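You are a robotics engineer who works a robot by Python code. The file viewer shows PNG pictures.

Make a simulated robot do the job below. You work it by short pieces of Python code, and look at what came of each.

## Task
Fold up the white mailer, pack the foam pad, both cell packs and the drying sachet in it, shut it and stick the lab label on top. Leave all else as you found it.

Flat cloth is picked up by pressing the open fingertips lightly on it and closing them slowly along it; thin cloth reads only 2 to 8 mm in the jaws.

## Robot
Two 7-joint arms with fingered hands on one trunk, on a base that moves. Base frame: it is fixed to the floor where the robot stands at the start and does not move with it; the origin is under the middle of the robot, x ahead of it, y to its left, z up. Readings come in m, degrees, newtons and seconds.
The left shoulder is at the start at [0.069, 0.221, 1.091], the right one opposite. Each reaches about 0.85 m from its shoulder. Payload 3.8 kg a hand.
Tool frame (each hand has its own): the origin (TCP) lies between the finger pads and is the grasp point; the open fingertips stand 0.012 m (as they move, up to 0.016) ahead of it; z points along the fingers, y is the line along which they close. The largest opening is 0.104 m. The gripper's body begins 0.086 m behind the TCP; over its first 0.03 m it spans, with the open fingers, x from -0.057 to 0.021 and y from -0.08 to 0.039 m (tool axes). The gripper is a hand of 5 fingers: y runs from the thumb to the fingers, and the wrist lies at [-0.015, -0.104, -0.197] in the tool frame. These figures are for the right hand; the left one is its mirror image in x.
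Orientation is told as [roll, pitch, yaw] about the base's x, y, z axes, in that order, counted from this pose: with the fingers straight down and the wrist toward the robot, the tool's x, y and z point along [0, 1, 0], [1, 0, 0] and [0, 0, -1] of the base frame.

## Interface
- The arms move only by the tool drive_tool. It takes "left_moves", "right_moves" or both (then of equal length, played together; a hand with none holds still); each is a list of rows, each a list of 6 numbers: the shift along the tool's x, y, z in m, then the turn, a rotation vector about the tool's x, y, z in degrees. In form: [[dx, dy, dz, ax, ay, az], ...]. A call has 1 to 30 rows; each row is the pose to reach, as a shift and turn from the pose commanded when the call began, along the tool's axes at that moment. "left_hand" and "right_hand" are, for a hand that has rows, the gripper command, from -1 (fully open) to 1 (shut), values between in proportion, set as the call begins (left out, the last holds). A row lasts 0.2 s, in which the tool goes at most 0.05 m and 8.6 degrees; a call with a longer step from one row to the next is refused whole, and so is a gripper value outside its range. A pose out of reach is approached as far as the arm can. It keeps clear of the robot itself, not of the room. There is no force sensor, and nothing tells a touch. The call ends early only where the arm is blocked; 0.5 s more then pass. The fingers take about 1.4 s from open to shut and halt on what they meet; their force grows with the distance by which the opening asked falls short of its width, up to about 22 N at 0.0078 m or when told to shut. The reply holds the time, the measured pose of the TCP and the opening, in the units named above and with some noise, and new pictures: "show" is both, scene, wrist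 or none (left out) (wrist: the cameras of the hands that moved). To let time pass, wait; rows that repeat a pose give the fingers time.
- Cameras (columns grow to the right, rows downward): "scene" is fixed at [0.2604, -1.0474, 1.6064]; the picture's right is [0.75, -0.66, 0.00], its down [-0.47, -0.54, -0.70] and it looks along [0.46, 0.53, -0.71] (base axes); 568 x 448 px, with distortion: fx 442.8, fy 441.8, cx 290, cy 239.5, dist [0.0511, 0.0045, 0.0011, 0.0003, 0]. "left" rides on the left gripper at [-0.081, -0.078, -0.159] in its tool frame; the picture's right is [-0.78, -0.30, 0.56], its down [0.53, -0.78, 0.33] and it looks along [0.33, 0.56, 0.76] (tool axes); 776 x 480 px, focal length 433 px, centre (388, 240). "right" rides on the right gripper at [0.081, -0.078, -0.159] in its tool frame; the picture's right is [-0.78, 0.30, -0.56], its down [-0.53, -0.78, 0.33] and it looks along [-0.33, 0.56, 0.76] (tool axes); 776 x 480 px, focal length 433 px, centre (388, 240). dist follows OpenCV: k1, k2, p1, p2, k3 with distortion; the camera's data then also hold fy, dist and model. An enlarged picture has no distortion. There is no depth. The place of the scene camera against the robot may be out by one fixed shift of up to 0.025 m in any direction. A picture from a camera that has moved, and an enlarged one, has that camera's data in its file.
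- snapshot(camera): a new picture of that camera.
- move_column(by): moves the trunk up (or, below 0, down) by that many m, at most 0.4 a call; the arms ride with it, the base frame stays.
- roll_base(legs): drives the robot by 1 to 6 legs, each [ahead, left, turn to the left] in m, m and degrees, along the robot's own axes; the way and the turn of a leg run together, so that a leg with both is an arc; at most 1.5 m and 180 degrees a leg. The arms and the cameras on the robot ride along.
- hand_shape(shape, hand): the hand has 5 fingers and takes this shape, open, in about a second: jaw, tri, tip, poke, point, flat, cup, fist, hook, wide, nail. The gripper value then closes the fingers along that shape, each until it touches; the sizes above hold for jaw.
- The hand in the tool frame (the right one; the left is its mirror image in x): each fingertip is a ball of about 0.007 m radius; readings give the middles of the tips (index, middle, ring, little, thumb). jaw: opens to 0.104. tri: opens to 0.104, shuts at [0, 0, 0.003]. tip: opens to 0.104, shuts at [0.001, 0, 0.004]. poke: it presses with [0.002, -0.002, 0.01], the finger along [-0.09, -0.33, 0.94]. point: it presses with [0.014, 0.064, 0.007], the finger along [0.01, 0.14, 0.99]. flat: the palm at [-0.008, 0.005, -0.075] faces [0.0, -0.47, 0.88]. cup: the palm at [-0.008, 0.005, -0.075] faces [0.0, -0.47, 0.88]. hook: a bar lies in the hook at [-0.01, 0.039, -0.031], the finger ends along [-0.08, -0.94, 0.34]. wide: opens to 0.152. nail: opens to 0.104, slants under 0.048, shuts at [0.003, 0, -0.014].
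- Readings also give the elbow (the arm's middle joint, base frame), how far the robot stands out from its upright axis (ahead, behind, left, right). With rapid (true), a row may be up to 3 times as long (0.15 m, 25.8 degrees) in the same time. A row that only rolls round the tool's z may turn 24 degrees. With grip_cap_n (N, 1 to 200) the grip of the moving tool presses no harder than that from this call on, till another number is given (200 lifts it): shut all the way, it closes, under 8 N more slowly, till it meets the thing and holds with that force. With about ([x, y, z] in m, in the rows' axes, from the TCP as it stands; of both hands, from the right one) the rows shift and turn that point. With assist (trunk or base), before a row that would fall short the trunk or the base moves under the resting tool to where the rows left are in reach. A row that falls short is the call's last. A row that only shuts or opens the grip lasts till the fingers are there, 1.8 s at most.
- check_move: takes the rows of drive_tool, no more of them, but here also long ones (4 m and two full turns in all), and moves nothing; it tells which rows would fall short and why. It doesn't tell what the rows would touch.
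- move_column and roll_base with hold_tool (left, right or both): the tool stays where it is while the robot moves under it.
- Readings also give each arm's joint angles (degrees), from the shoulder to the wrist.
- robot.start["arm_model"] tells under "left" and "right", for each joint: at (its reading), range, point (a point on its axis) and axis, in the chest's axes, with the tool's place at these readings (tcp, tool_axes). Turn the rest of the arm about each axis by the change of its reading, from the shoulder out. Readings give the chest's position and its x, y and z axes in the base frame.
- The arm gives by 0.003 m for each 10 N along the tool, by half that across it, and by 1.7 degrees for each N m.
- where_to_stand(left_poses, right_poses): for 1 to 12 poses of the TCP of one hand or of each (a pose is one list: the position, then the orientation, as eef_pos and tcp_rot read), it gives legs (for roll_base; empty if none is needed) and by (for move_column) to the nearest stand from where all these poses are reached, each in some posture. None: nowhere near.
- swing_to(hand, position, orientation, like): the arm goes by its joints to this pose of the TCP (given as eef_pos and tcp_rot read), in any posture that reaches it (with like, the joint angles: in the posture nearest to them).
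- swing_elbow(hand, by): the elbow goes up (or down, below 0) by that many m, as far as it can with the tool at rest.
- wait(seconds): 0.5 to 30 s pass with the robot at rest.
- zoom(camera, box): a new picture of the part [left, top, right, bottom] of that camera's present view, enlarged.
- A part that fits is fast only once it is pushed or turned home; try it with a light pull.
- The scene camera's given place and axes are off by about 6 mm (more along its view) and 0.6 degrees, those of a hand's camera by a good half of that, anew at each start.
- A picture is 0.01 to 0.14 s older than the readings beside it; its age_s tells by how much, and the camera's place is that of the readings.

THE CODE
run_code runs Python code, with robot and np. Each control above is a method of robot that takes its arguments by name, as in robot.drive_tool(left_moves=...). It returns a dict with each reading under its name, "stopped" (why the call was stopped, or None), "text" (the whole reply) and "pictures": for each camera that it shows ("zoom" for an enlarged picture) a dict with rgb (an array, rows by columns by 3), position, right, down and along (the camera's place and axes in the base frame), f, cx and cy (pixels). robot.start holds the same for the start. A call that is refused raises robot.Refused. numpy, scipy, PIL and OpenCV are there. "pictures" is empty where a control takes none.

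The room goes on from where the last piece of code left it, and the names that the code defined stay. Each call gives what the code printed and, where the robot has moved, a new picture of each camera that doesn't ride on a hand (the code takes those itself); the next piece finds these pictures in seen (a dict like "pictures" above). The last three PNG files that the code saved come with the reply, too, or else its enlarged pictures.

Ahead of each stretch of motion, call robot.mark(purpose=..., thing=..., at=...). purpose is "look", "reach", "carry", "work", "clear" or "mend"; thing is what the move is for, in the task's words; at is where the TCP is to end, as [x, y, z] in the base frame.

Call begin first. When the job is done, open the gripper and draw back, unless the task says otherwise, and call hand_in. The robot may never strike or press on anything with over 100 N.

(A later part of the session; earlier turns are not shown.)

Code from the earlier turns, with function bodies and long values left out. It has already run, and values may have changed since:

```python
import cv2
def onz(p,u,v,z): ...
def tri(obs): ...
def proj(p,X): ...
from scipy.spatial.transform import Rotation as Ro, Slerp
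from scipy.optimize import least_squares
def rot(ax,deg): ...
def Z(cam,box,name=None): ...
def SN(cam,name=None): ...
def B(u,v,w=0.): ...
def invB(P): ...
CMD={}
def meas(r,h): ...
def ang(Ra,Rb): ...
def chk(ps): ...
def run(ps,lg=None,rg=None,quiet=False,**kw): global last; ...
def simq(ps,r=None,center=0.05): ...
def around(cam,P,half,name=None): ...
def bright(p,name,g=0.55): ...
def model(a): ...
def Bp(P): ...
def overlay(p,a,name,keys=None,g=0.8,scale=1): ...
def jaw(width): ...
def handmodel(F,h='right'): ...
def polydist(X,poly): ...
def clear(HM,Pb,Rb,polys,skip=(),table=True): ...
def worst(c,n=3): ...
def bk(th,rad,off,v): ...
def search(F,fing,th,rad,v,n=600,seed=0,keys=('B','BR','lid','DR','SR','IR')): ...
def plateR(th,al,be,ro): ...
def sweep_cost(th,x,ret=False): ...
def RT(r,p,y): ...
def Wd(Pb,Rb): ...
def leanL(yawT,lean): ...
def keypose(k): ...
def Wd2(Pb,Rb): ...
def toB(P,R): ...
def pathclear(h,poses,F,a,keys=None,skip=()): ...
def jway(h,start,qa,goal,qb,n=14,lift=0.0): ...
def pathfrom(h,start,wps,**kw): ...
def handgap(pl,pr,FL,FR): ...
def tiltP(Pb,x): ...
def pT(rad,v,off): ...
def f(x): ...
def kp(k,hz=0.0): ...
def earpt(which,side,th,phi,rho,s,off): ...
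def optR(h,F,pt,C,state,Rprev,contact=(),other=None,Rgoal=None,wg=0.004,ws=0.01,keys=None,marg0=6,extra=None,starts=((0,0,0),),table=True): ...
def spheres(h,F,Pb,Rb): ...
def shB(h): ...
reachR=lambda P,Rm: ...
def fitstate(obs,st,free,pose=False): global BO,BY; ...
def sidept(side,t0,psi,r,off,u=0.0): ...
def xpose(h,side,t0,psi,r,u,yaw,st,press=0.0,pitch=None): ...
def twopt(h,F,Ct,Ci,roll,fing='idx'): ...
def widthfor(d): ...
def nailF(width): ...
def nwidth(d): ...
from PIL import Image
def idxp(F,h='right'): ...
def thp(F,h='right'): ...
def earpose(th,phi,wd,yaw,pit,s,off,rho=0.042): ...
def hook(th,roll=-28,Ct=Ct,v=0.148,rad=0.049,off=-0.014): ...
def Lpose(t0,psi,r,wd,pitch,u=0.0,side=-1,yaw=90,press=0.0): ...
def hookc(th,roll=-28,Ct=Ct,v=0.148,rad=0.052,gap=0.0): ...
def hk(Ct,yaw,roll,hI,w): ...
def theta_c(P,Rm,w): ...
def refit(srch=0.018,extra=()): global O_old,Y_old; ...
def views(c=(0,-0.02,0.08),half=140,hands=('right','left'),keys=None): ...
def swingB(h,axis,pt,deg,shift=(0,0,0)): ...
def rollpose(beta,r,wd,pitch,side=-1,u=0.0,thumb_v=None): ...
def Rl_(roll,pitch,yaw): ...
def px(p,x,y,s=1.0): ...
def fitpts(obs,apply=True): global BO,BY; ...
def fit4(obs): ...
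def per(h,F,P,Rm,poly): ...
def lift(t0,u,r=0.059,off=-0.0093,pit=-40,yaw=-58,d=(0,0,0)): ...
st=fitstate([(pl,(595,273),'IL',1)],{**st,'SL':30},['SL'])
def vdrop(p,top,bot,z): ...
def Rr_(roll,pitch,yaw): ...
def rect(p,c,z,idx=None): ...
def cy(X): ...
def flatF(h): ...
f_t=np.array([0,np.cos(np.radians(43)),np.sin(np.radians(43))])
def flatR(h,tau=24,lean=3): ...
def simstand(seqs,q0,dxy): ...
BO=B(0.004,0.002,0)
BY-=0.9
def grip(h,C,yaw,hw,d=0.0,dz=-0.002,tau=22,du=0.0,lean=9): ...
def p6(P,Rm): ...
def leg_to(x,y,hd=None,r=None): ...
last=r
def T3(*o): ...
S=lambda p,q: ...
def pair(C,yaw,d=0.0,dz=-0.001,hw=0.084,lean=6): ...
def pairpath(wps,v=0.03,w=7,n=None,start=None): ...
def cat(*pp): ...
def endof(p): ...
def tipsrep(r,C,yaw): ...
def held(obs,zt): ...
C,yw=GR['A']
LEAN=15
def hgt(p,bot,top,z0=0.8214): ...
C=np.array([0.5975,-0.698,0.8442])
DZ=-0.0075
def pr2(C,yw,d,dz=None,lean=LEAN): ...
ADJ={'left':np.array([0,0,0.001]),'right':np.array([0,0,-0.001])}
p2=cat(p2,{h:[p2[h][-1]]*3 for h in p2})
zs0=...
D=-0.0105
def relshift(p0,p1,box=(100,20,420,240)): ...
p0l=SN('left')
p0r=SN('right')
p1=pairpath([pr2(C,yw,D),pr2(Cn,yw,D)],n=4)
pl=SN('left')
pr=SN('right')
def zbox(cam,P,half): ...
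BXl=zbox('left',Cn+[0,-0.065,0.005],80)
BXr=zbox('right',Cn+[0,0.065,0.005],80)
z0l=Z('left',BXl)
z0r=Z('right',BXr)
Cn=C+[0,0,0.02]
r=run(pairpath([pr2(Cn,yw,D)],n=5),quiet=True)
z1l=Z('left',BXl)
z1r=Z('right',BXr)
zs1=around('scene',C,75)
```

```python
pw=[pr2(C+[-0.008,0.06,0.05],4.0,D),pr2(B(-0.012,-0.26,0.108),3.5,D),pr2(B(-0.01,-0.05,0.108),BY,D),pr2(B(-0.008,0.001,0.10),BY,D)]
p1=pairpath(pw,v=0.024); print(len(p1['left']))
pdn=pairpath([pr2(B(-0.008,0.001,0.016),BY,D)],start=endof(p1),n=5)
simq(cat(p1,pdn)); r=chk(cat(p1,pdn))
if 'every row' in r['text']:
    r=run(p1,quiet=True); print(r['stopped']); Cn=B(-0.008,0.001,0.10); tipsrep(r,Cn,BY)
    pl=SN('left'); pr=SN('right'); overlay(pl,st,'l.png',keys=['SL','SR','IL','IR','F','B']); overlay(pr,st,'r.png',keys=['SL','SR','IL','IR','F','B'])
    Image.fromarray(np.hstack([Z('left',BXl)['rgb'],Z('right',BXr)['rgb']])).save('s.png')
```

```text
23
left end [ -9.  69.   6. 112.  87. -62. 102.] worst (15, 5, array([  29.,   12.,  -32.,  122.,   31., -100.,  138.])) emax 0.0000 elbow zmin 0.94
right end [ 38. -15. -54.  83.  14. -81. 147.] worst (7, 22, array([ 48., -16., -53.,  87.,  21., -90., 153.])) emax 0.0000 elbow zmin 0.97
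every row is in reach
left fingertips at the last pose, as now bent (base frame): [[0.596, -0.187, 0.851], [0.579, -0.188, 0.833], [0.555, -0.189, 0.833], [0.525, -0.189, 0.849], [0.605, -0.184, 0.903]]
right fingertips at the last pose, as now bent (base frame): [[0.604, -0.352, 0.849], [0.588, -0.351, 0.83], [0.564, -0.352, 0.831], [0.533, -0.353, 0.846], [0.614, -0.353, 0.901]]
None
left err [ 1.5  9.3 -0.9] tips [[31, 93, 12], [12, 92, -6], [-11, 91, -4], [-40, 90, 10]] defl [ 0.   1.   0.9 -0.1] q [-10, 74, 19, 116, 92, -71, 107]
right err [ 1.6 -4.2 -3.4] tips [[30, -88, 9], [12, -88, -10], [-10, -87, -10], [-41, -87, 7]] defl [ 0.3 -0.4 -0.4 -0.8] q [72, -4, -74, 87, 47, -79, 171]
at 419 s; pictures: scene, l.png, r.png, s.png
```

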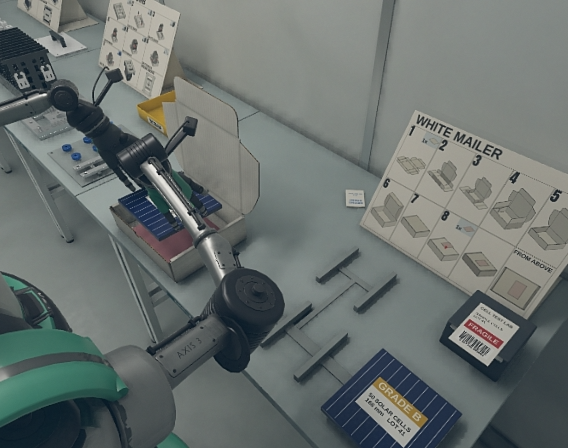

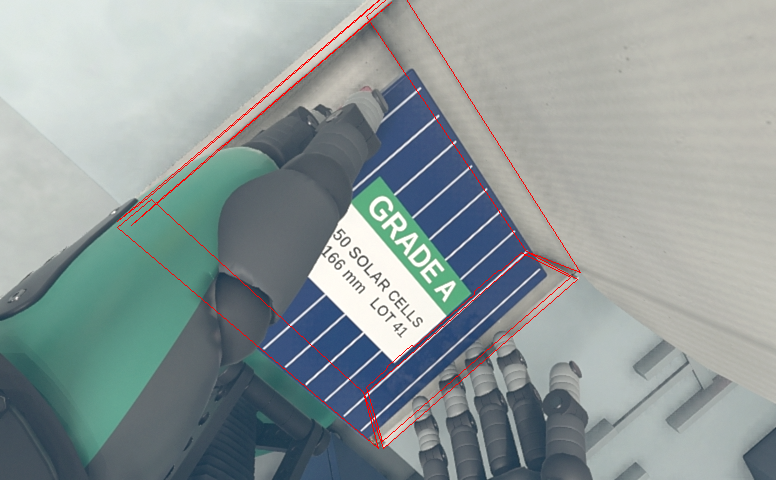

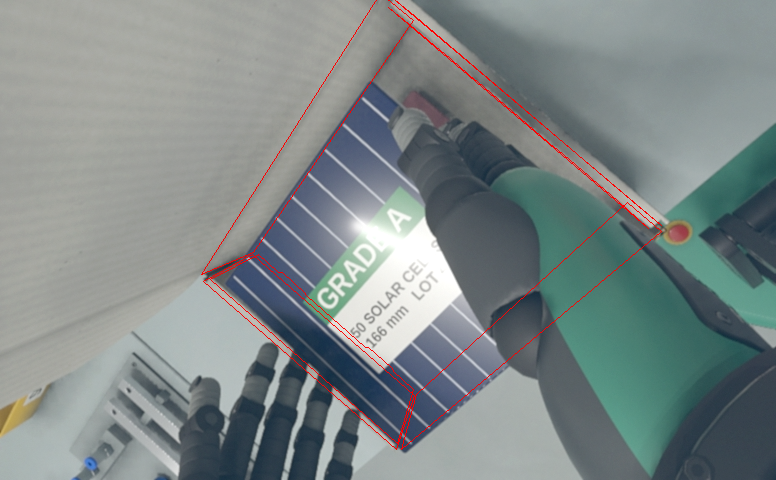

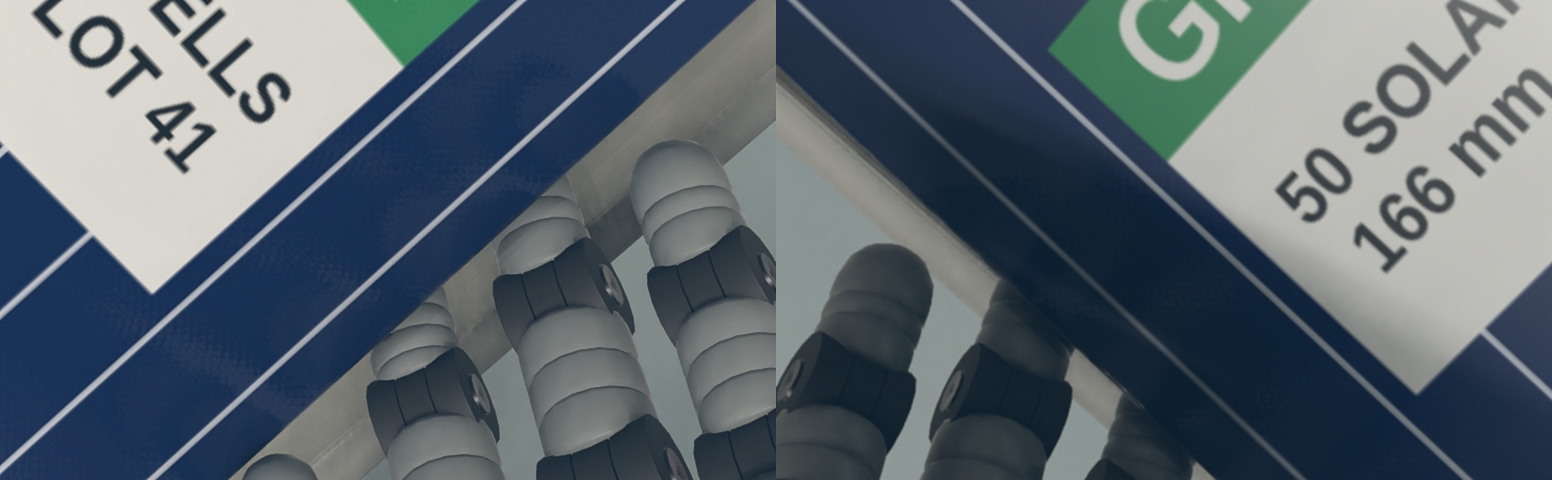

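```python
ps=around('scene',B(0,0,0.08),110,'s.png')
pl=SN('left'); pr=SN('right'); bright(pl,'l.png',0.8); bright(pr,'r.png',0.8)
print(last['text'])
```

```text
time: 419.2
left_eef_pos: [0.5664, -0.2489, 0.9998]
left_tcp_rot: [-38.6, 54.4, 62.6]
left_width: 0.0001
left_shape: flat
left_fingertips: [[-0.0121, 0.0967, -0.0238], [0.0118, 0.105, -0.0192], [0.0323, 0.0967, -0.024], [0.0549, 0.0765, -0.0362], [-0.0401, 0.0564, -0.0473]]
left_joint angles: [-10.4, 73.8, 19.2, 115.8, 91.8, -71.4, 107.3]
left_elbow: [0.1521, -0.0679, 1.1231]
right_eef_pos: [0.568, -0.2898, 0.9953]
right_tcp_rot: [38.2, 54.3, -56.8]
right_width: 0.0961
right_shape: flat
right_fingertips: [[0.0121, 0.0959, -0.0242], [-0.011, 0.1059, -0.0203], [-0.0319, 0.0986, -0.024], [-0.0549, 0.0761, -0.0376], [0.0396, 0.0576, -0.0467]]
right_joint angles: [71.9, -4.3, -74.3, 86.9, 46.9, -79.3, 171.4]
right_elbow: [0.444, -0.732, 1.0926]
left joints allow a turn about the tool's z of: [240.0, -90.0]
right joints allow a turn about the tool's z of: [30.0, -140.0]
trunk travel left (down, up): [-0.275, 0.182]
robot x, y, heading: [0.1322, -0.5748, 2.6]
stands out: [0.504, 0.339, 0.576, 0.349]
chest position: [0.1288, -0.5728, 1.2033]
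chest axes: [[0.995, 0.0441, -0.0892], [-0.0444, 0.999, -0.0009], [0.0891, 0.0048, 0.996]]
at 419 s; pictures: s.png, l.png, r.png
```

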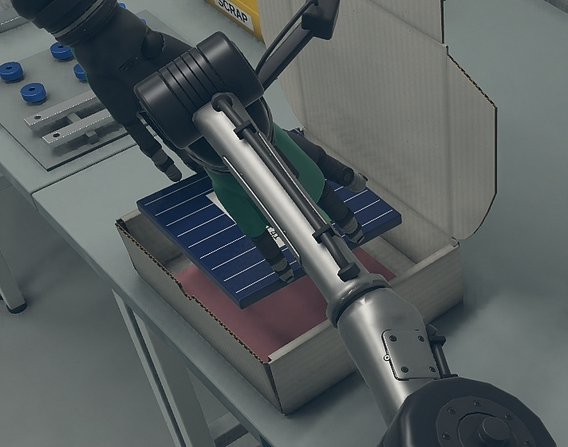

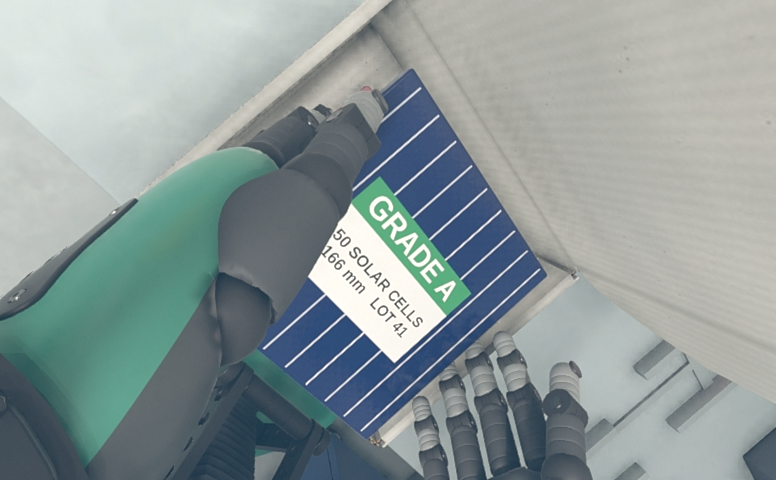

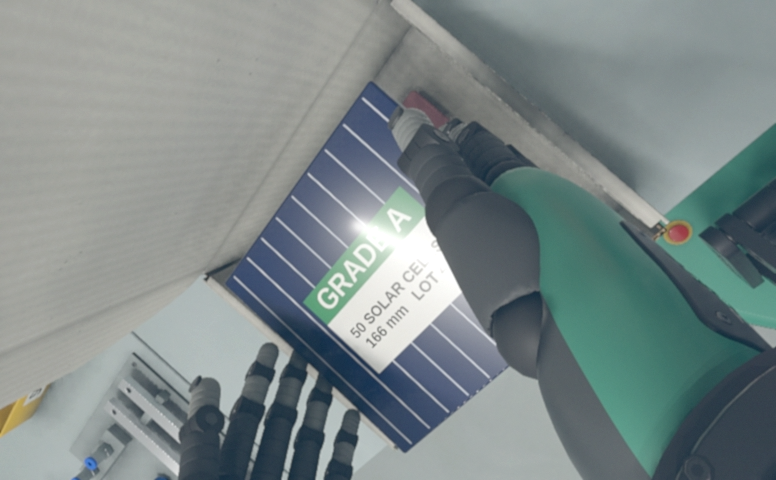

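```python
for o in ([(pl,413,68),(pr,225,283)],[(pl,547,273),(pr,371,82)]):
    X,e=tri(o); print(np.round(invB(X),4),e)
for h in('left','right'):
    P,Rm=meas(last,h); T=np.array(last[h+'_fingertips']); print(h,[np.round(invB(P+Rm@t),4).tolist() for t in T])
print(invB(Cn))
overlay(pl,st,'l.png',keys=['F','B','IL','IR','SL','SR','lid']);overlay(pr,st,'r.png',keys=['F','B','IL','IR','SL','SR','lid'])
overlay(ps,st,'s.png',keys=['F','B','IL','IR','SL','SR','lid','DL','DR','tuck'],scale=1.6)
```

```text
[0.0788 0.0873 0.0962] [0.0, 0.0]
[ 0.0776 -0.0834  0.0881] [0.0012, 0.0012]
left [[0.0227, 0.0936, 0.112], [0.0038, 0.0927, 0.0945], [-0.0187, 0.0919, 0.096], [-0.0483, 0.0913, 0.1097], [0.0318, 0.0948, 0.1656]]
right [[0.0217, -0.0867, 0.1085], [0.004, -0.0875, 0.0903], [-0.0184, -0.0862, 0.0903], [-0.0494, -0.0857, 0.1066], [0.0313, -0.0879, 0.1599]]
[-0.008  0.001  0.1  ]
at 419 s; pictures: l.png, r.png, s.png
```

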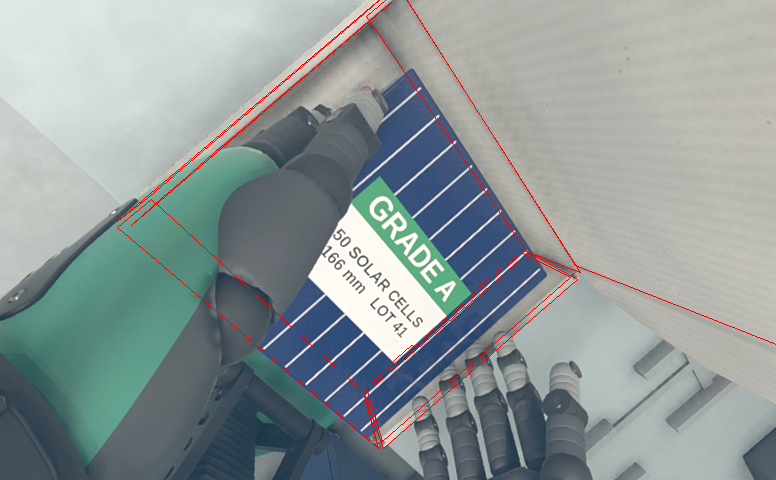

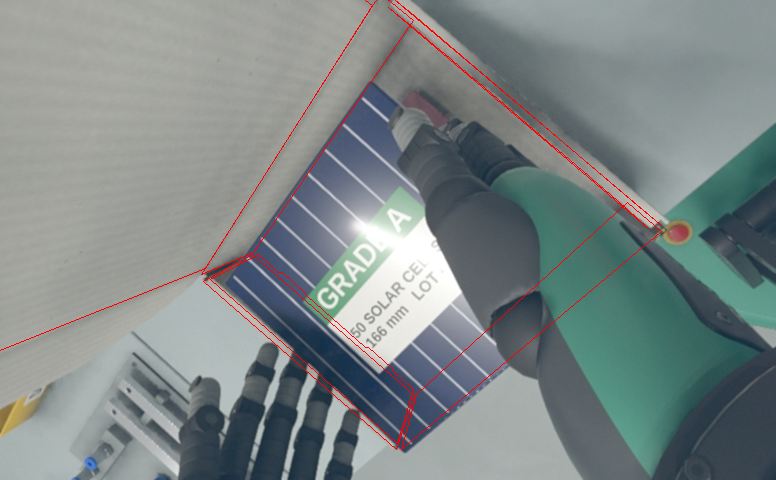

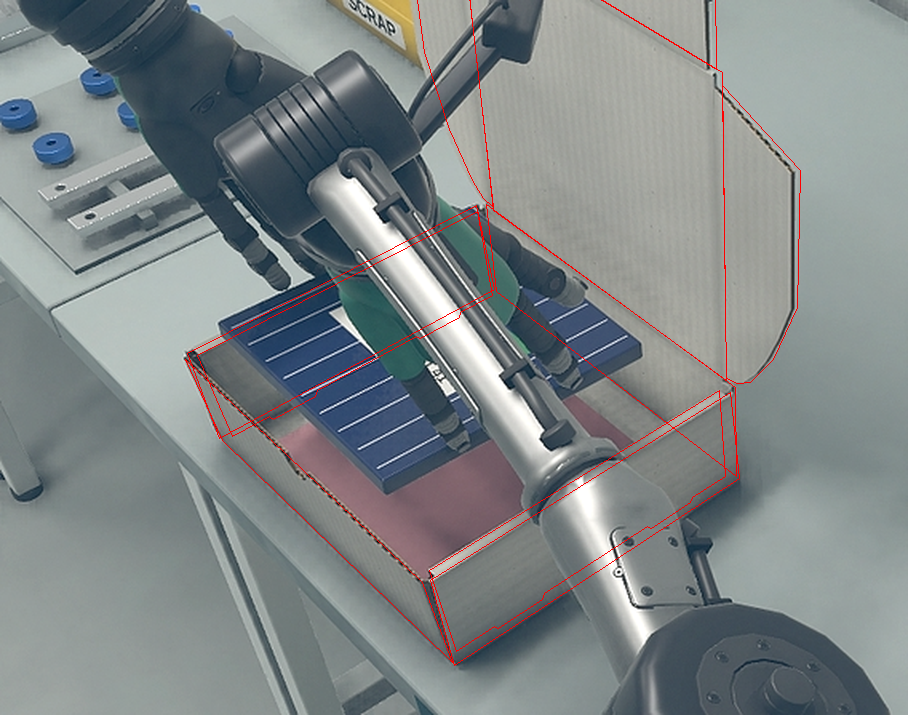

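```python
def fitplate(obs,x0,hw=0.0835,hl=0.0835):
    cs={'FL':(1,1),'FR':(1,-1),'NR':(-1,-1),'NL':(-1,1)}
    def f(x):
        Rm=Ro.from_euler('xyz',x[3:6],degrees=True).as_matrix(); out=[]
        for p,uv,k in obs:
            X=Bp(x[:3]+Rm@np.array([cs[k][0]*hl,cs[k][1]*hw,0])); out+=list((proj(p,X)[0]-np.array(uv))/p['f']*np.linalg.norm(p['position']-X)*1000)
        return np.array(out)
    s_=least_squares(f,list(x0)+[0,0,0],x_scale=[.001]*3+[1]*3,loss='soft_l1'); print(np.round(s_.x,4),'res',np.round(s_.fun,1)); return s_.x
obs=[(pl,(413,68),'FL'),(pr,(225,283),'FL'),(pl,(547,273),'FR'),(pr,(371,82),'FR'),(pr,(405,451),'NL'),(ps,px(ps,220,323,1.6),'NL'),(ps,px(ps,384,481,1.6),'NR'),(ps,px(ps,641,343,1.6),'FR')]
x=fitplate(obs,[0,0,0.1])
x=fitplate(obs[:5],[0,0,0.1])
```

```text
[-0.007   0.0032  0.0999  1.7506  2.6255 -0.3994] res [ 0.2  2.   0.2  1.3 -0.4  2.2 -2.9  2.6 -2.3 -0.1  0.7  0.2  1.  -0.3  0.2  0.6]
[-0.0058  0.0008  0.0994  3.0834  3.4415  0.4591] res [ 1.   3.1  0.6  0.5 -0.4  0.  -2.9  0.3 -0.6 -0.2]
at 419 s; pictures: none, as the robot has not moved
```

```python
FF={h:flatF(h) for h in('left','right')}
polys={k:v for k,v in model(st).items() if k in('IL','IR','F','B','lid','DL','DR','tuck')}
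def cl(pp,lab):
    print(lab,[worst(clear(handmodel(FF[h],h),*toB(*pp[h]),polys,table=False),3) for h in pp])
M={h:meas(last,h) for h in('left','right')}
for h in M:
    f=rot([0,0,1],-BY)@M[h][1]@f_t; print(h,'lean',np.degrees(np.arcsin(f[1])),'tau',np.degrees(np.arctan2(f[0],-f[2])), 'ang defl',ang(M[h][1],CMD[h][1]))
cl({h:(M[h][0]+[0,0,-0.08],M[h][1]) for h in M},'squeezed low')
for lean,d in((15,0.003),(12,0.003),(10,0.003),(8,0.003),(8,0.0065),(10,0.0065),(6,0.0065)):
    cl(pr2(B(-0.008,0.002,0.0145),BY,d,lean=lean),f'lean {lean} d {d}')
cl(pr2(B(0.004,0.002,0.019),BY,0.0065,lean=8),'fwd')
```

```text
left lean -12.823579160123547 tau 21.8623121170111 ang defl 1.7010853844913567
right lean 12.674762695026814 tau 21.671358245989616 ang defl 1.8888199210309777
squeezed low [[('IL', 'mid', 3), ('F', 'lit', 37), ('lid', 'th_tip', 68)], [('IR', 'mid', 9), ('F', 'lit', 35), ('lid', 'th_tip', 68)]]
lean 15 d 0.003 [[('IL', 'mid', -3), ('F', 'lit', 34), ('lid', 'th_tip', 69)], [('IR', 'mid', 1), ('F', 'lit', 33), ('lid', 'th_tip', 68)]]
lean 12 d 0.003 [[('IL', 'mid', 1), ('F', 'lit', 34), ('lid', 'th_tip', 69)], [('IR', 'mid', 4), ('F', 'lit', 33), ('lid', 'th_tip', 69)]]
lean 10 d 0.003 [[('IL', 'mid', 3), ('F', 'lit', 34), ('lid', 'th_tip', 69)], [('IR', 'mid', 6), ('F', 'lit', 33), ('lid', 'th_tip', 69)]]
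lean 8 d 0.003 [[('IL', 'mid', 5), ('F', 'lit', 33), ('lid', 'th_tip', 69)], [('IR', 'mid', 9), ('F', 'lit', 33), ('lid', 'th_tip', 69)]]
lean 8 d 0.0065 [[('IL', 'mid', 2), ('F', 'lit', 33), ('lid', 'th_tip', 69)], [('IR', 'mid', 5), ('F', 'lit', 33), ('lid', 'th_tip', 69)]]
lean 10 d 0.0065 [[('IL', 'mid', 0), ('F', 'lit', 34), ('lid', 'th_tip', 69)], [('IR', 'mid', 3), ('F', 'lit', 33), ('lid', 'th_tip', 69)]]
lean 6 d 0.0065 [[('IL', 'mid', 4), ('F', 'lit', 33), ('lid', 'th_tip', 69)], [('IR', 'mid', 8), ('F', 'lit', 33), ('lid', 'th_tip', 69)]]
fwd [[('IL', 'mid', 2), ('F', 'lit', 46), ('lid', 'th_tip', 58)], [('IR', 'mid', 6), ('F', 'lit', 46), ('lid', 'th_tip', 58)]]
at 419 s; pictures: none, as the robot has not moved
```

```python
def shp(p,dl=(0,0,0),dr=(0,0,0)):
    Rz=rot([0,0,1],BY); return {'left':(p['left'][0]+Rz@np.array(dl),p['left'][1]),'right':(p['right'][0]+Rz@np.array(dr),p['right'][1])}
w1=shp(pr2(B(-0.011,-0.0005,0.07),BY,D),(0,0,-.001),(0,0,.001))
w2=shp(pr2(B(-0.012,-0.0005,0.030),BY,D),(0,0,-.002),(0,0,.002))
w3=shp(pr2(B(-0.012,-0.0005,0.0195),BY,D),(0,0,-.002),(0,0,.002))
p1=pairpath([w1,w2],v=0.014); p2=pairpath([w3],n=3,start=endof(p1)); PS=cat(p1,p2)
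chk(PS)
robot.mark(purpose='carry',thing='first cell pack',at=w3['right'][0].tolist())
r=run(PS); tipsrep(r,BO,BY)
ps=around('scene',B(0,0,0.05),110,'s.png')
pl=SN('left'); pr=SN('right'); bright(pl,'l.png',0.8); bright(pr,'r.png',0.8)
```

```text
every row is in reach
left fingertips at the last pose, as now bent (base frame): [[0.592, -0.189, 0.852], [0.575, -0.191, 0.835], [0.551, -0.192, 0.835], [0.521, -0.194, 0.85], [0.602, -0.185, 0.905]]
right fingertips at the last pose, as now bent (base frame): [[0.6, -0.354, 0.855], [0.583, -0.354, 0.836], [0.559, -0.354, 0.836], [0.529, -0.355, 0.852], [0.61, -0.355, 0.907]]
t 421.9 stopped: None
  left box [-0.0171  0.0222  0.0918] err mm [ 0.8  9.  -2. ] ang 2.1 w 0.0001 q [-12, 71, 9, 113, 86, -62, 103] elb [ 0.14 -0.07  1.1 ]
     idx [0.018  0.0921 0.029 ] mid [0.0009 0.0917 0.0113] thumb [0.027  0.0929 0.0826]
  right box [-0.0182 -0.0204  0.0929] err mm [-0.3 -6.1 -2.9] ang 1.9 w 0.0961 q [66, -3, -80, 85, 41, -72, 172] elb [ 0.43 -0.74  1.06]
     idx [ 0.0164 -0.0902  0.0308] mid [-0.     -0.0897  0.0121] thumb [ 0.0257 -0.0913  0.0822]
left err [ 0.4  9.  -2. ] tips [[18, 92, 29], [1, 92, 11], [-23, 89, 12], [-53, 90, 27]] defl [ 0.   0.6  2.2 -0.1] q [-12, 71, 9, 113, 86, -62, 103]
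right err [ 0.  -6.2 -2.9] tips [[16, -90, 31], [0, -90, 12], [-24, -90, 12], [-55, -89, 28]] defl [ 0.3  0.7 -0.4 -0.8] q [66, -3, -80, 85, 41, -72, 172]
at 422 s; pictures: scene, s.png, l.png, r.png
```

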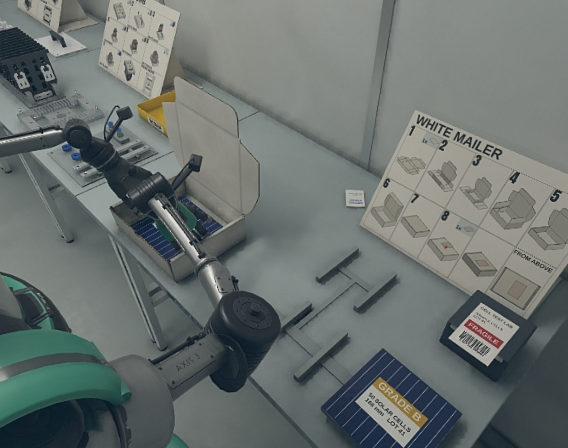

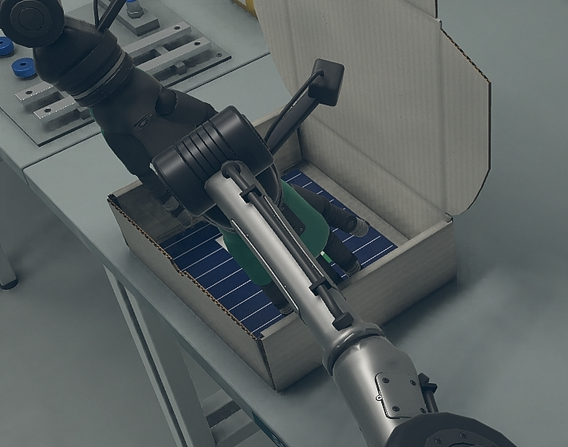

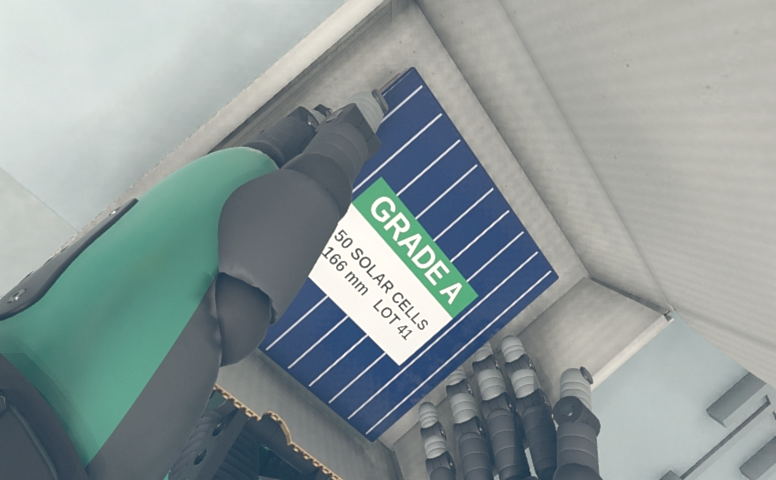

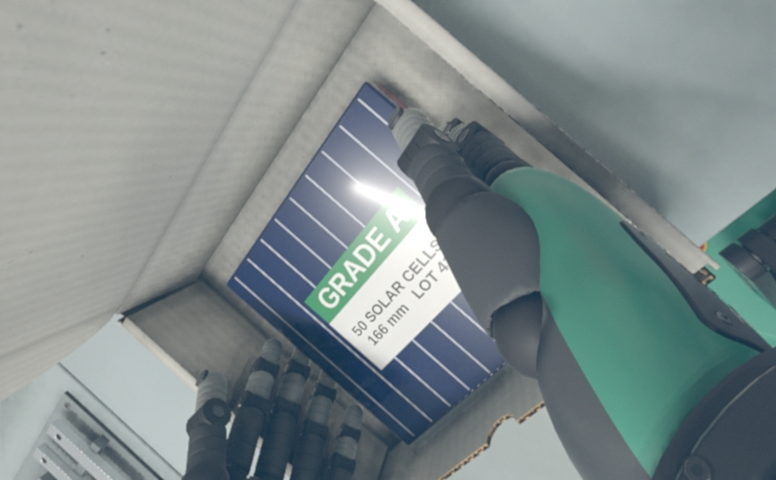

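```python
zl=Z('left',[330,40,460,120]); bright(zl,'l.png',0.8)
zr=Z('right',[330,60,460,140]); bright(zr,'r.png',0.8)
obs=[(pl,(414,66),'FL'),(pr,(228,284),'FL'),(pl,(558,277),'FR'),(pr,(366,82),'FR'),(pr,(409,444),'NL'),(pl,(372,441),'NR')]
x=fitplate(obs,[0,0,0.02])
```

```text
[-0.0113  0.001   0.0203  0.9049  0.3292  0.2778] res [ 0.7  2.1  0.2  0.7 -0.7  0.2 -0.4  2.2 -1.2 -0.6  1.1  0. ]
at 422 s; pictures: l.png, r.png
```

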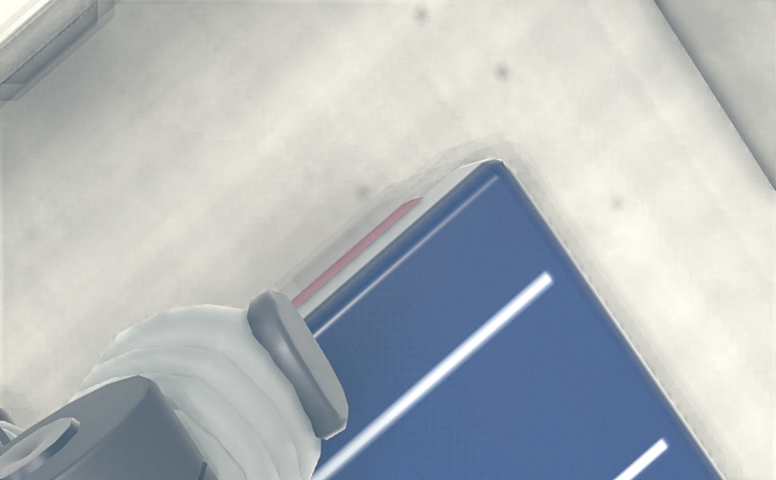

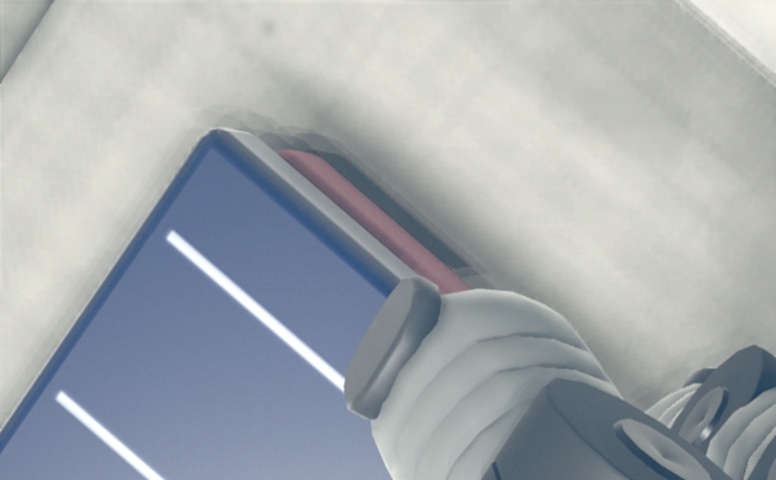

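```python
a1=pr2(B(-0.012,0.0005,0.0185),BY,0.0025,lean=12.5)
a2=pr2(B(-0.012,0.0005,0.0150),BY,0.0025,lean=12.5)
p1=pairpath([a1],n=3); p2=pairpath([a2],n=2,start=endof(p1))
robot.mark(purpose='mend',thing='foam pad under the first cell pack',at=pr2(B(0.002,0.0005,0.015),BY,D)['right'][0].tolist())
r=run(cat(p1,p2),lg=-1,rg=-1,quiet=True); tipsrep(r,BO,BY)
```

```text
left err [-0.   2.6 -1.2] tips [[17, 97, 25], [-1, 98, 7], [-23, 91, 10], [-54, 95, 23]] defl [ 0.  -0.8  5.9 -0.1] q [-13, 71, 9, 113, 85, -62, 102]
right err [-0.7 -0.5  0.1] tips [[16, -94, 26], [-2, -94, 8], [-25, -87, 10], [-55, -94, 23]] defl [ 0.3  1.3  7.4 -0.8] q [65, -3, -81, 85, 40, -72, 172]
at 423 s; pictures: scene
```

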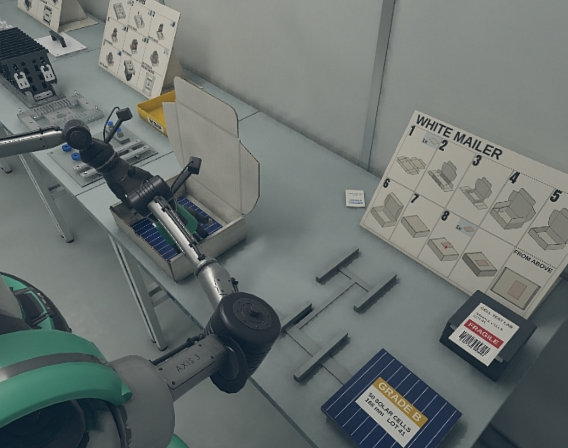

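```python
a3=pr2(B(-0.012,0.0,0.0160),BY,-0.0095,lean=14.5)
a4=pr2(B(-0.0105,0.0,0.0260),BY,-0.0095,lean=14.5)
a5=pr2(B(0.0015,0.0,0.0260),BY,-0.0095,lean=14.5)
p1=pairpath([a3],n=3); ph={h:[p1[h][-1]]*2 for h in p1}; p2=pairpath([a4,a5],n=6,start=endof(p1))
r=run(cat(p1,ph,p2),lg=1,rg=1,quiet=True); tipsrep(r,BO,BY)
zl=Z('left',[330,40,460,120]); bright(zl,'l.png',0.8)
zr=Z('right',[330,60,460,140]); bright(zr,'r.png',0.8)
ps=around('scene',B(0,0,0.05),80,'s.png')
```

```text
left err [-0.1  6.2 -2.8] tips [[29, 90, 36], [14, 91, 18], [-11, 89, 19], [-41, 87, 34]] defl [-0.4 -1.7 -0.6  0.7] q [-4, 71, 2, 111, 87, -63, 103]
right err [ 1.7 -3.3 -2.7] tips [[32, -87, 35], [15, -88, 16], [-9, -88, 17], [-40, -86, 33]] defl [ 0.3 -1.1 -1.9 -0.8] q [69, -3, -82, 81, 45, -69, 172]
at 426 s; pictures: scene, l.png, r.png, s.png
```

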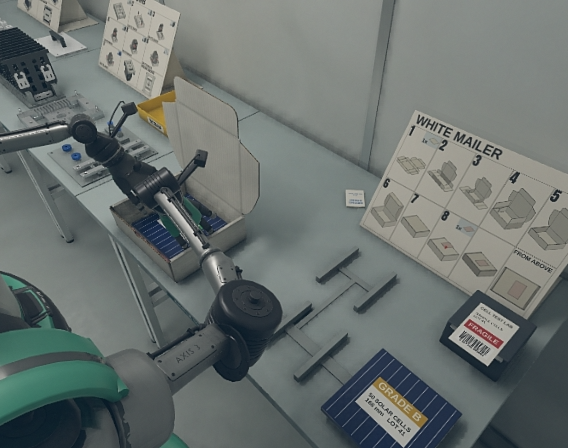

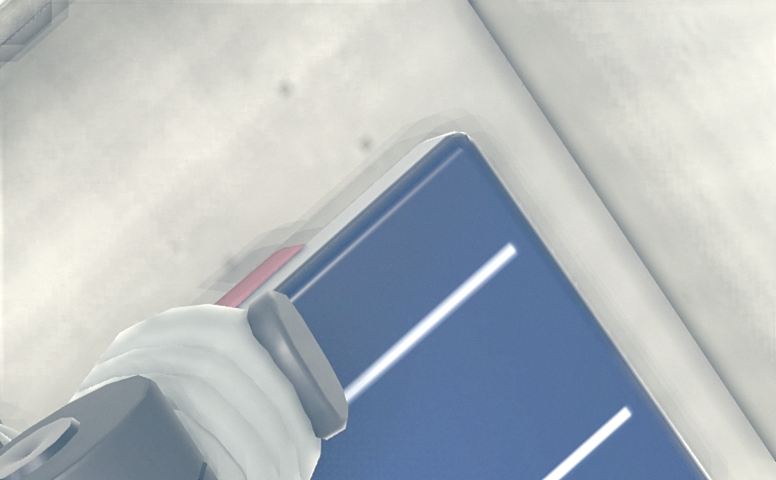

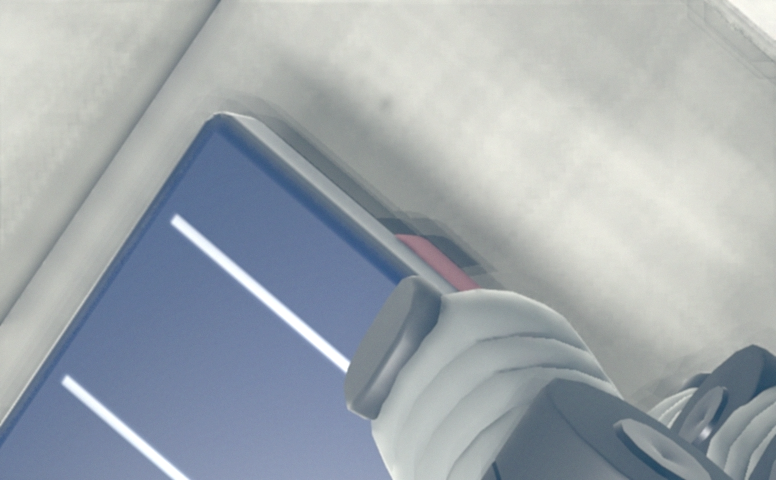

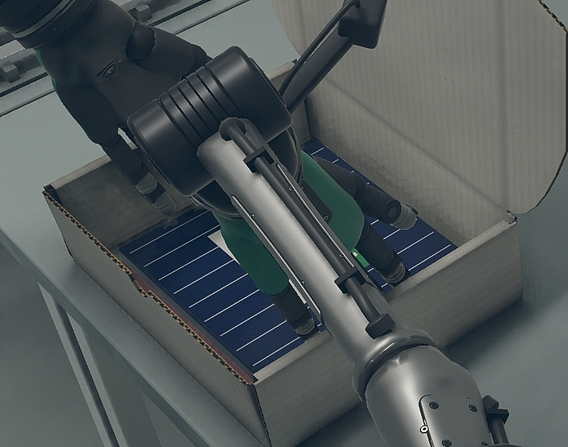

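```python
pl=SN('left'); pr=SN('right')
zl2=Z('left',[230,330,450,466]); bright(zl2,'l.png',0.6)
zr2=Z('right',[340,335,560,471]); bright(zr2,'r.png',0.6)
bright(pl,'l0.png',0.7)
```

```text
at 426 s; pictures: l.png, r.png, l0.png
```

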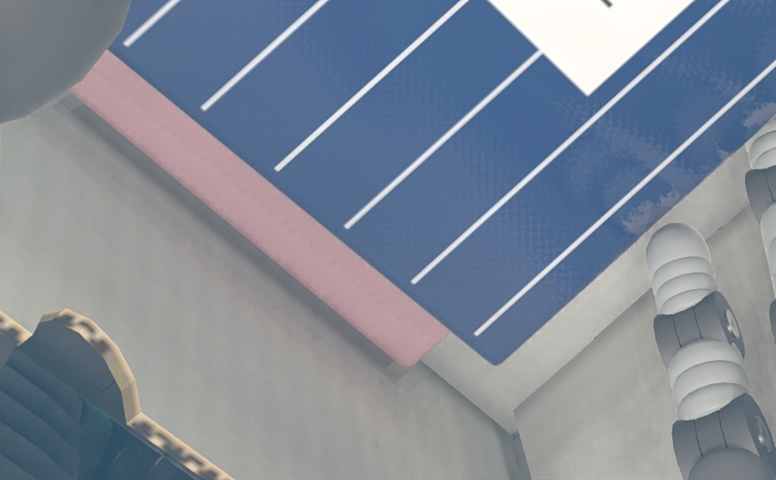

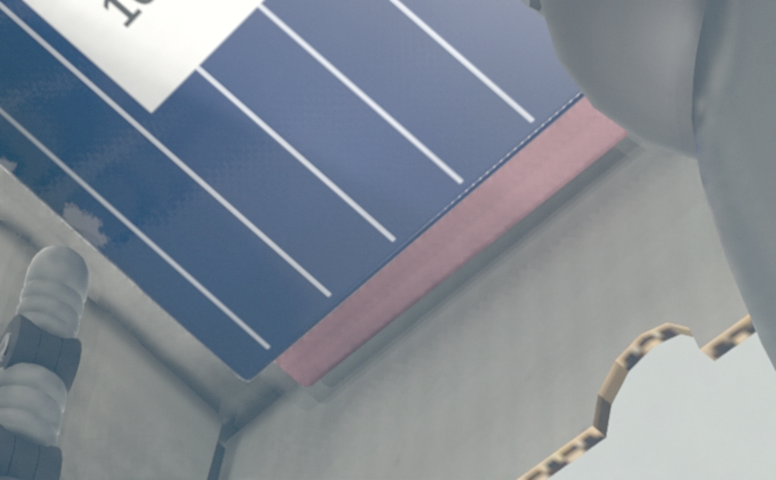

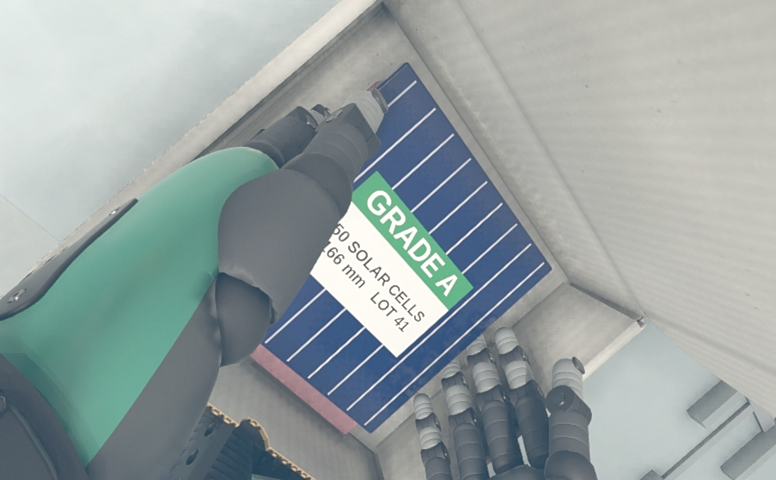

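```python
for nm,p,uv in(('foam NR',zl2,(408,368)),('foam NL',zr2,(310,387)),('foam FL',zl,(305,245)),('foam FR',zr,(405,234))):
    print(nm,np.round(invB(onz(p,*uv,BO[2]+0.009)),4))
for nm,p,uv in(('floor corner NR',zl2,(514,430)),('floor corner NL',zr2,(220,447))):
    print(nm,np.round(invB(onz(p,*uv,BO[2])),4))
bright(pr,'r0.png',0.7)
obs=[(zl,(464,132),'FL'),(pl,(551,269),'FR'),(zr,(219,113),'FR'),(zr2,(247,383),'NL'),(zl2,(497,366),'NR')]
x=fitplate(obs,[0,0,0.02])
```

```text
foam NR [-0.0963 -0.0799  0.009 ]
foam NL [-0.0989  0.0894  0.009 ]
foam FL [0.073  0.0878 0.009 ]
foam FR [ 0.0685 -0.0836  0.009 ]
floor corner NR [-0.0962 -0.118   0.    ]
floor corner NL [-0.1006  0.1255  0.    ]
[0.0033 0.0012 0.0238 2.047  0.7923 1.0114] res [ 0.3  2.8 -0.9  0.6 -2.   0.8 -0.5 -0.2  0.6 -0.1]
at 426 s; pictures: r0.png
```

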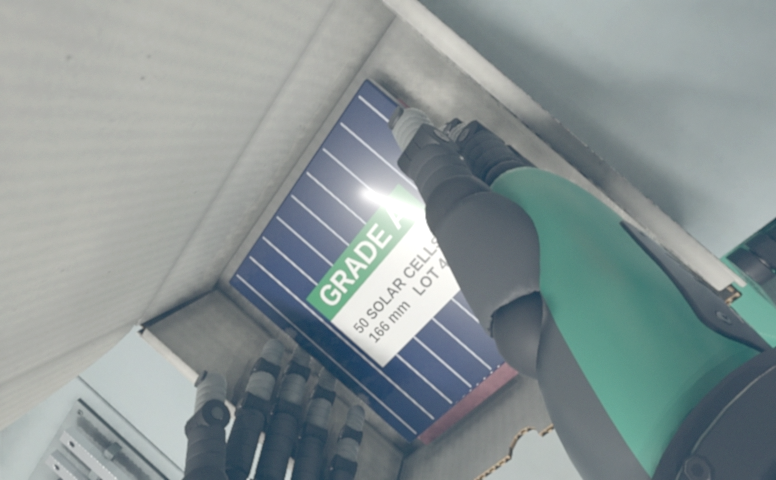

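```python
b1=pr2(B(-0.0125,0.0012,0.0255),BY,-0.0095,lean=14.5)
b2=pr2(B(-0.0135,0.0012,0.0205),BY,-0.0095,lean=14.5)
robot.mark(purpose='mend',thing='foam pad under the first cell pack',at=b2['right'][0].tolist())
r=run(pairpath([b1,b2],n=5),quiet=True); tipsrep(r,BO,BY)
b3=pr2(B(-0.0135,0.0005,0.0200),BY,0.003,lean=11.5)
p1=pairpath([b3],n=3); ph={h:[p1[h][-1]]*4 for h in p1}
r=run(cat(p1,ph),lg=-1,rg=-1,quiet=True); tipsrep(r,BO,BY); print(r['left_width'],r['right_width'])
zl=Z('left',[330,40,460,120]); bright(zl,'l.png',0.8)
zr=Z('right',[330,60,460,140]); bright(zr,'r.png',0.8)
```

```text
left err [-0.   7.6 -0.6] tips [[15, 93, 33], [-1, 92, 16], [-24, 92, 17], [-55, 91, 31]] defl [-0.4  1.1  0.6  0.2] q [-13, 71, 10, 114, 86, -62, 103]
right err [ 1.3 -4.3 -0.7] tips [[17, -87, 32], [2, -87, 14], [-23, -87, 15], [-54, -87, 30]] defl [ 0.3  1.  -0.1 -0.8] q [67, -3, -81, 84, 42, -71, 172]
left err [-1.3  3.1 -2. ] tips [[13, 98, 30], [-3, 98, 11], [-28, 94, 12], [-57, 96, 27]] defl [-0.4  0.5  3.6  0.2] q [-15, 72, 11, 114, 85, -61, 103]
right err [-1.   0.7  0.4] tips [[14, -93, 31], [-4, -93, 12], [-26, -90, 13], [-57, -92, 28]] defl [ 0.3  0.6  2.8 -0.8] q [67, -3, -82, 84, 42, -72, 172]
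0.0001 0.0961
at 430 s; pictures: scene, l.png, r.png
```

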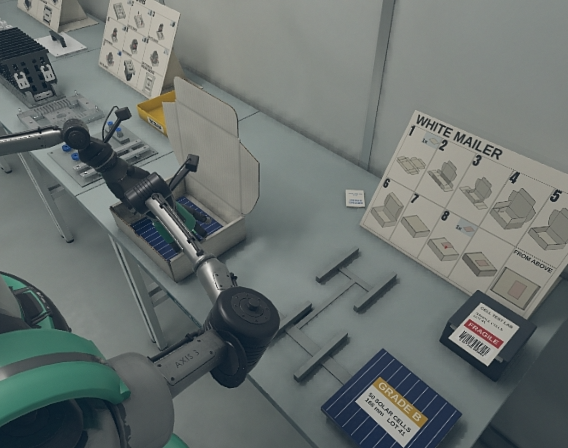

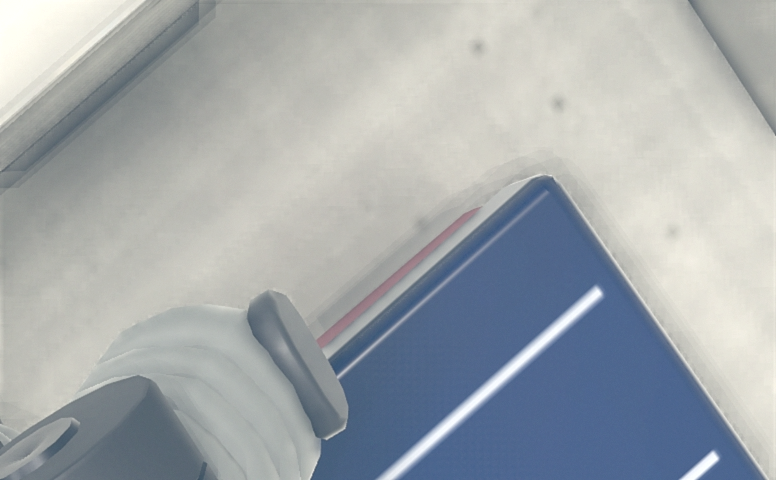

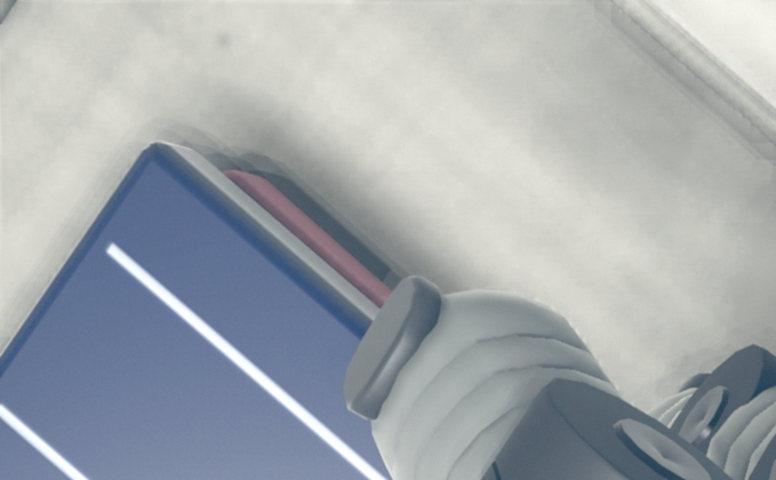

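```python
r=robot.wait(1.0); last=r; tipsrep(r,BO,BY); print(r['left_fingertips'],r['right_fingertips'])
```

```text
Traceback (most recent call last):
  File "code192", line 1, in <module>
    r=robot.wait(1.0); last=r; tipsrep(r,BO,BY); print(r['left_fingertips'],r['right_fingertips'])
TypeError: Robot.__getattr__.<locals>.call() takes 0 positional arguments but 1 was given
at 430 s; pictures: none, as the robot has not moved
```

```python
r=robot.wait(seconds=0.8); last=r; tipsrep(r,BO,BY); print(r['left_fingertips'],r['right_fingertips'])
```

```text
left err [-1.2  3.1 -2. ] tips [[13, 98, 30], [-3, 98, 11], [-27, 97, 12], [-57, 96, 27]] defl [-0.4  0.5  0.5  0.2] q [-15, 72, 11, 114, 85, -61, 103]
right err [-0.8  0.7  0.3] tips [[14, -93, 30], [-4, -93, 11], [-27, -92, 13], [-57, -92, 28]] defl [ 0.3  0.6  0.7 -0.8] q [67, -3, -82, 84, 42, -72, 172]
[[-0.0111, 0.0962, -0.0248], [0.0109, 0.106, -0.0189], [0.0328, 0.0975, -0.0238], [0.055, 0.0759, -0.0364], [-0.0401, 0.0564, -0.0473]] [[0.0121, 0.0959, -0.0242], [-0.0121, 0.1056, -0.0192], [-0.0329, 0.0968, -0.0241], [-0.0549, 0.0761, -0.0376], [0.0396, 0.0576, -0.0467]]
at 430 s; pictures: scene
```

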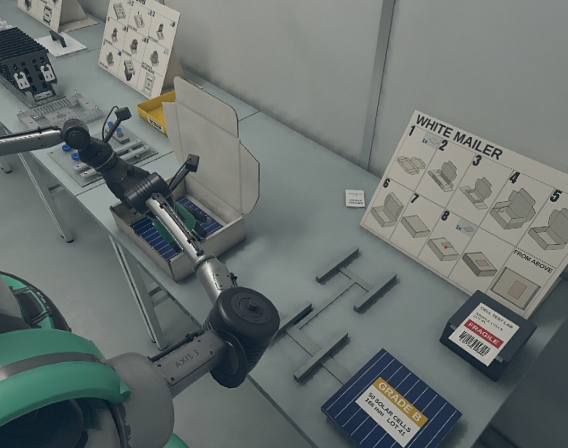

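```python
c1=shp(pr2(B(-0.0135,0.0005,0.0142),BY,0.0025,lean=11.5),(0,0,0),(0,0,-0.0005))
r=run(pairpath([c1],n=3),quiet=True); tipsrep(r,BO,BY)
c2=shp(pr2(B(-0.0135,0.0005,0.0150),BY,-0.0115,lean=15),(0,0,0),(0,0,0))
p1=pairpath([c2],n=4); ph={h:[p1[h][-1]]*4 for h in p1}
r=run(cat(p1,ph),lg=1,rg=1,quiet=True); tipsrep(r,BO,BY)
zl=Z('left',[330,40,460,120]); bright(zl,'l.png',0.8)
zr=Z('right',[330,60,460,140]); bright(zr,'r.png',0.8)
```

```text
left err [-0.2  2.   0.3] tips [[14, 96, 26], [-2, 96, 7], [-26, 95, 8], [-56, 94, 23]] defl [-0.4  0.5  0.5  0.2] q [-14, 71, 10, 113, 84, -60, 103]
right err [0.5 1.2 0.5] tips [[16, -92, 25], [-1, -92, 5], [-26, -91, 7], [-55, -91, 22]] defl [ 0.3  0.6  0.7 -0.8] q [66, -3, -82, 84, 41, -72, 172]
left err [-0.1  6.9 -1.1] tips [[16, 88, 27], [-2, 90, 8], [-26, 91, 9], [-56, 89, 24]] defl [ 1.2 -0.5 -2.1 -0.9] q [-13, 71, 9, 113, 86, -61, 102]
right err [ 0.  -6.1 -2.4] tips [[15, -89, 26], [-3, -89, 7], [-26, -89, 8], [-56, -88, 23]] defl [-0.1 -0.3 -1.2 -1.5] q [66, -3, -81, 84, 41, -71, 172]
at 433 s; pictures: scene, l.png, r.png
```

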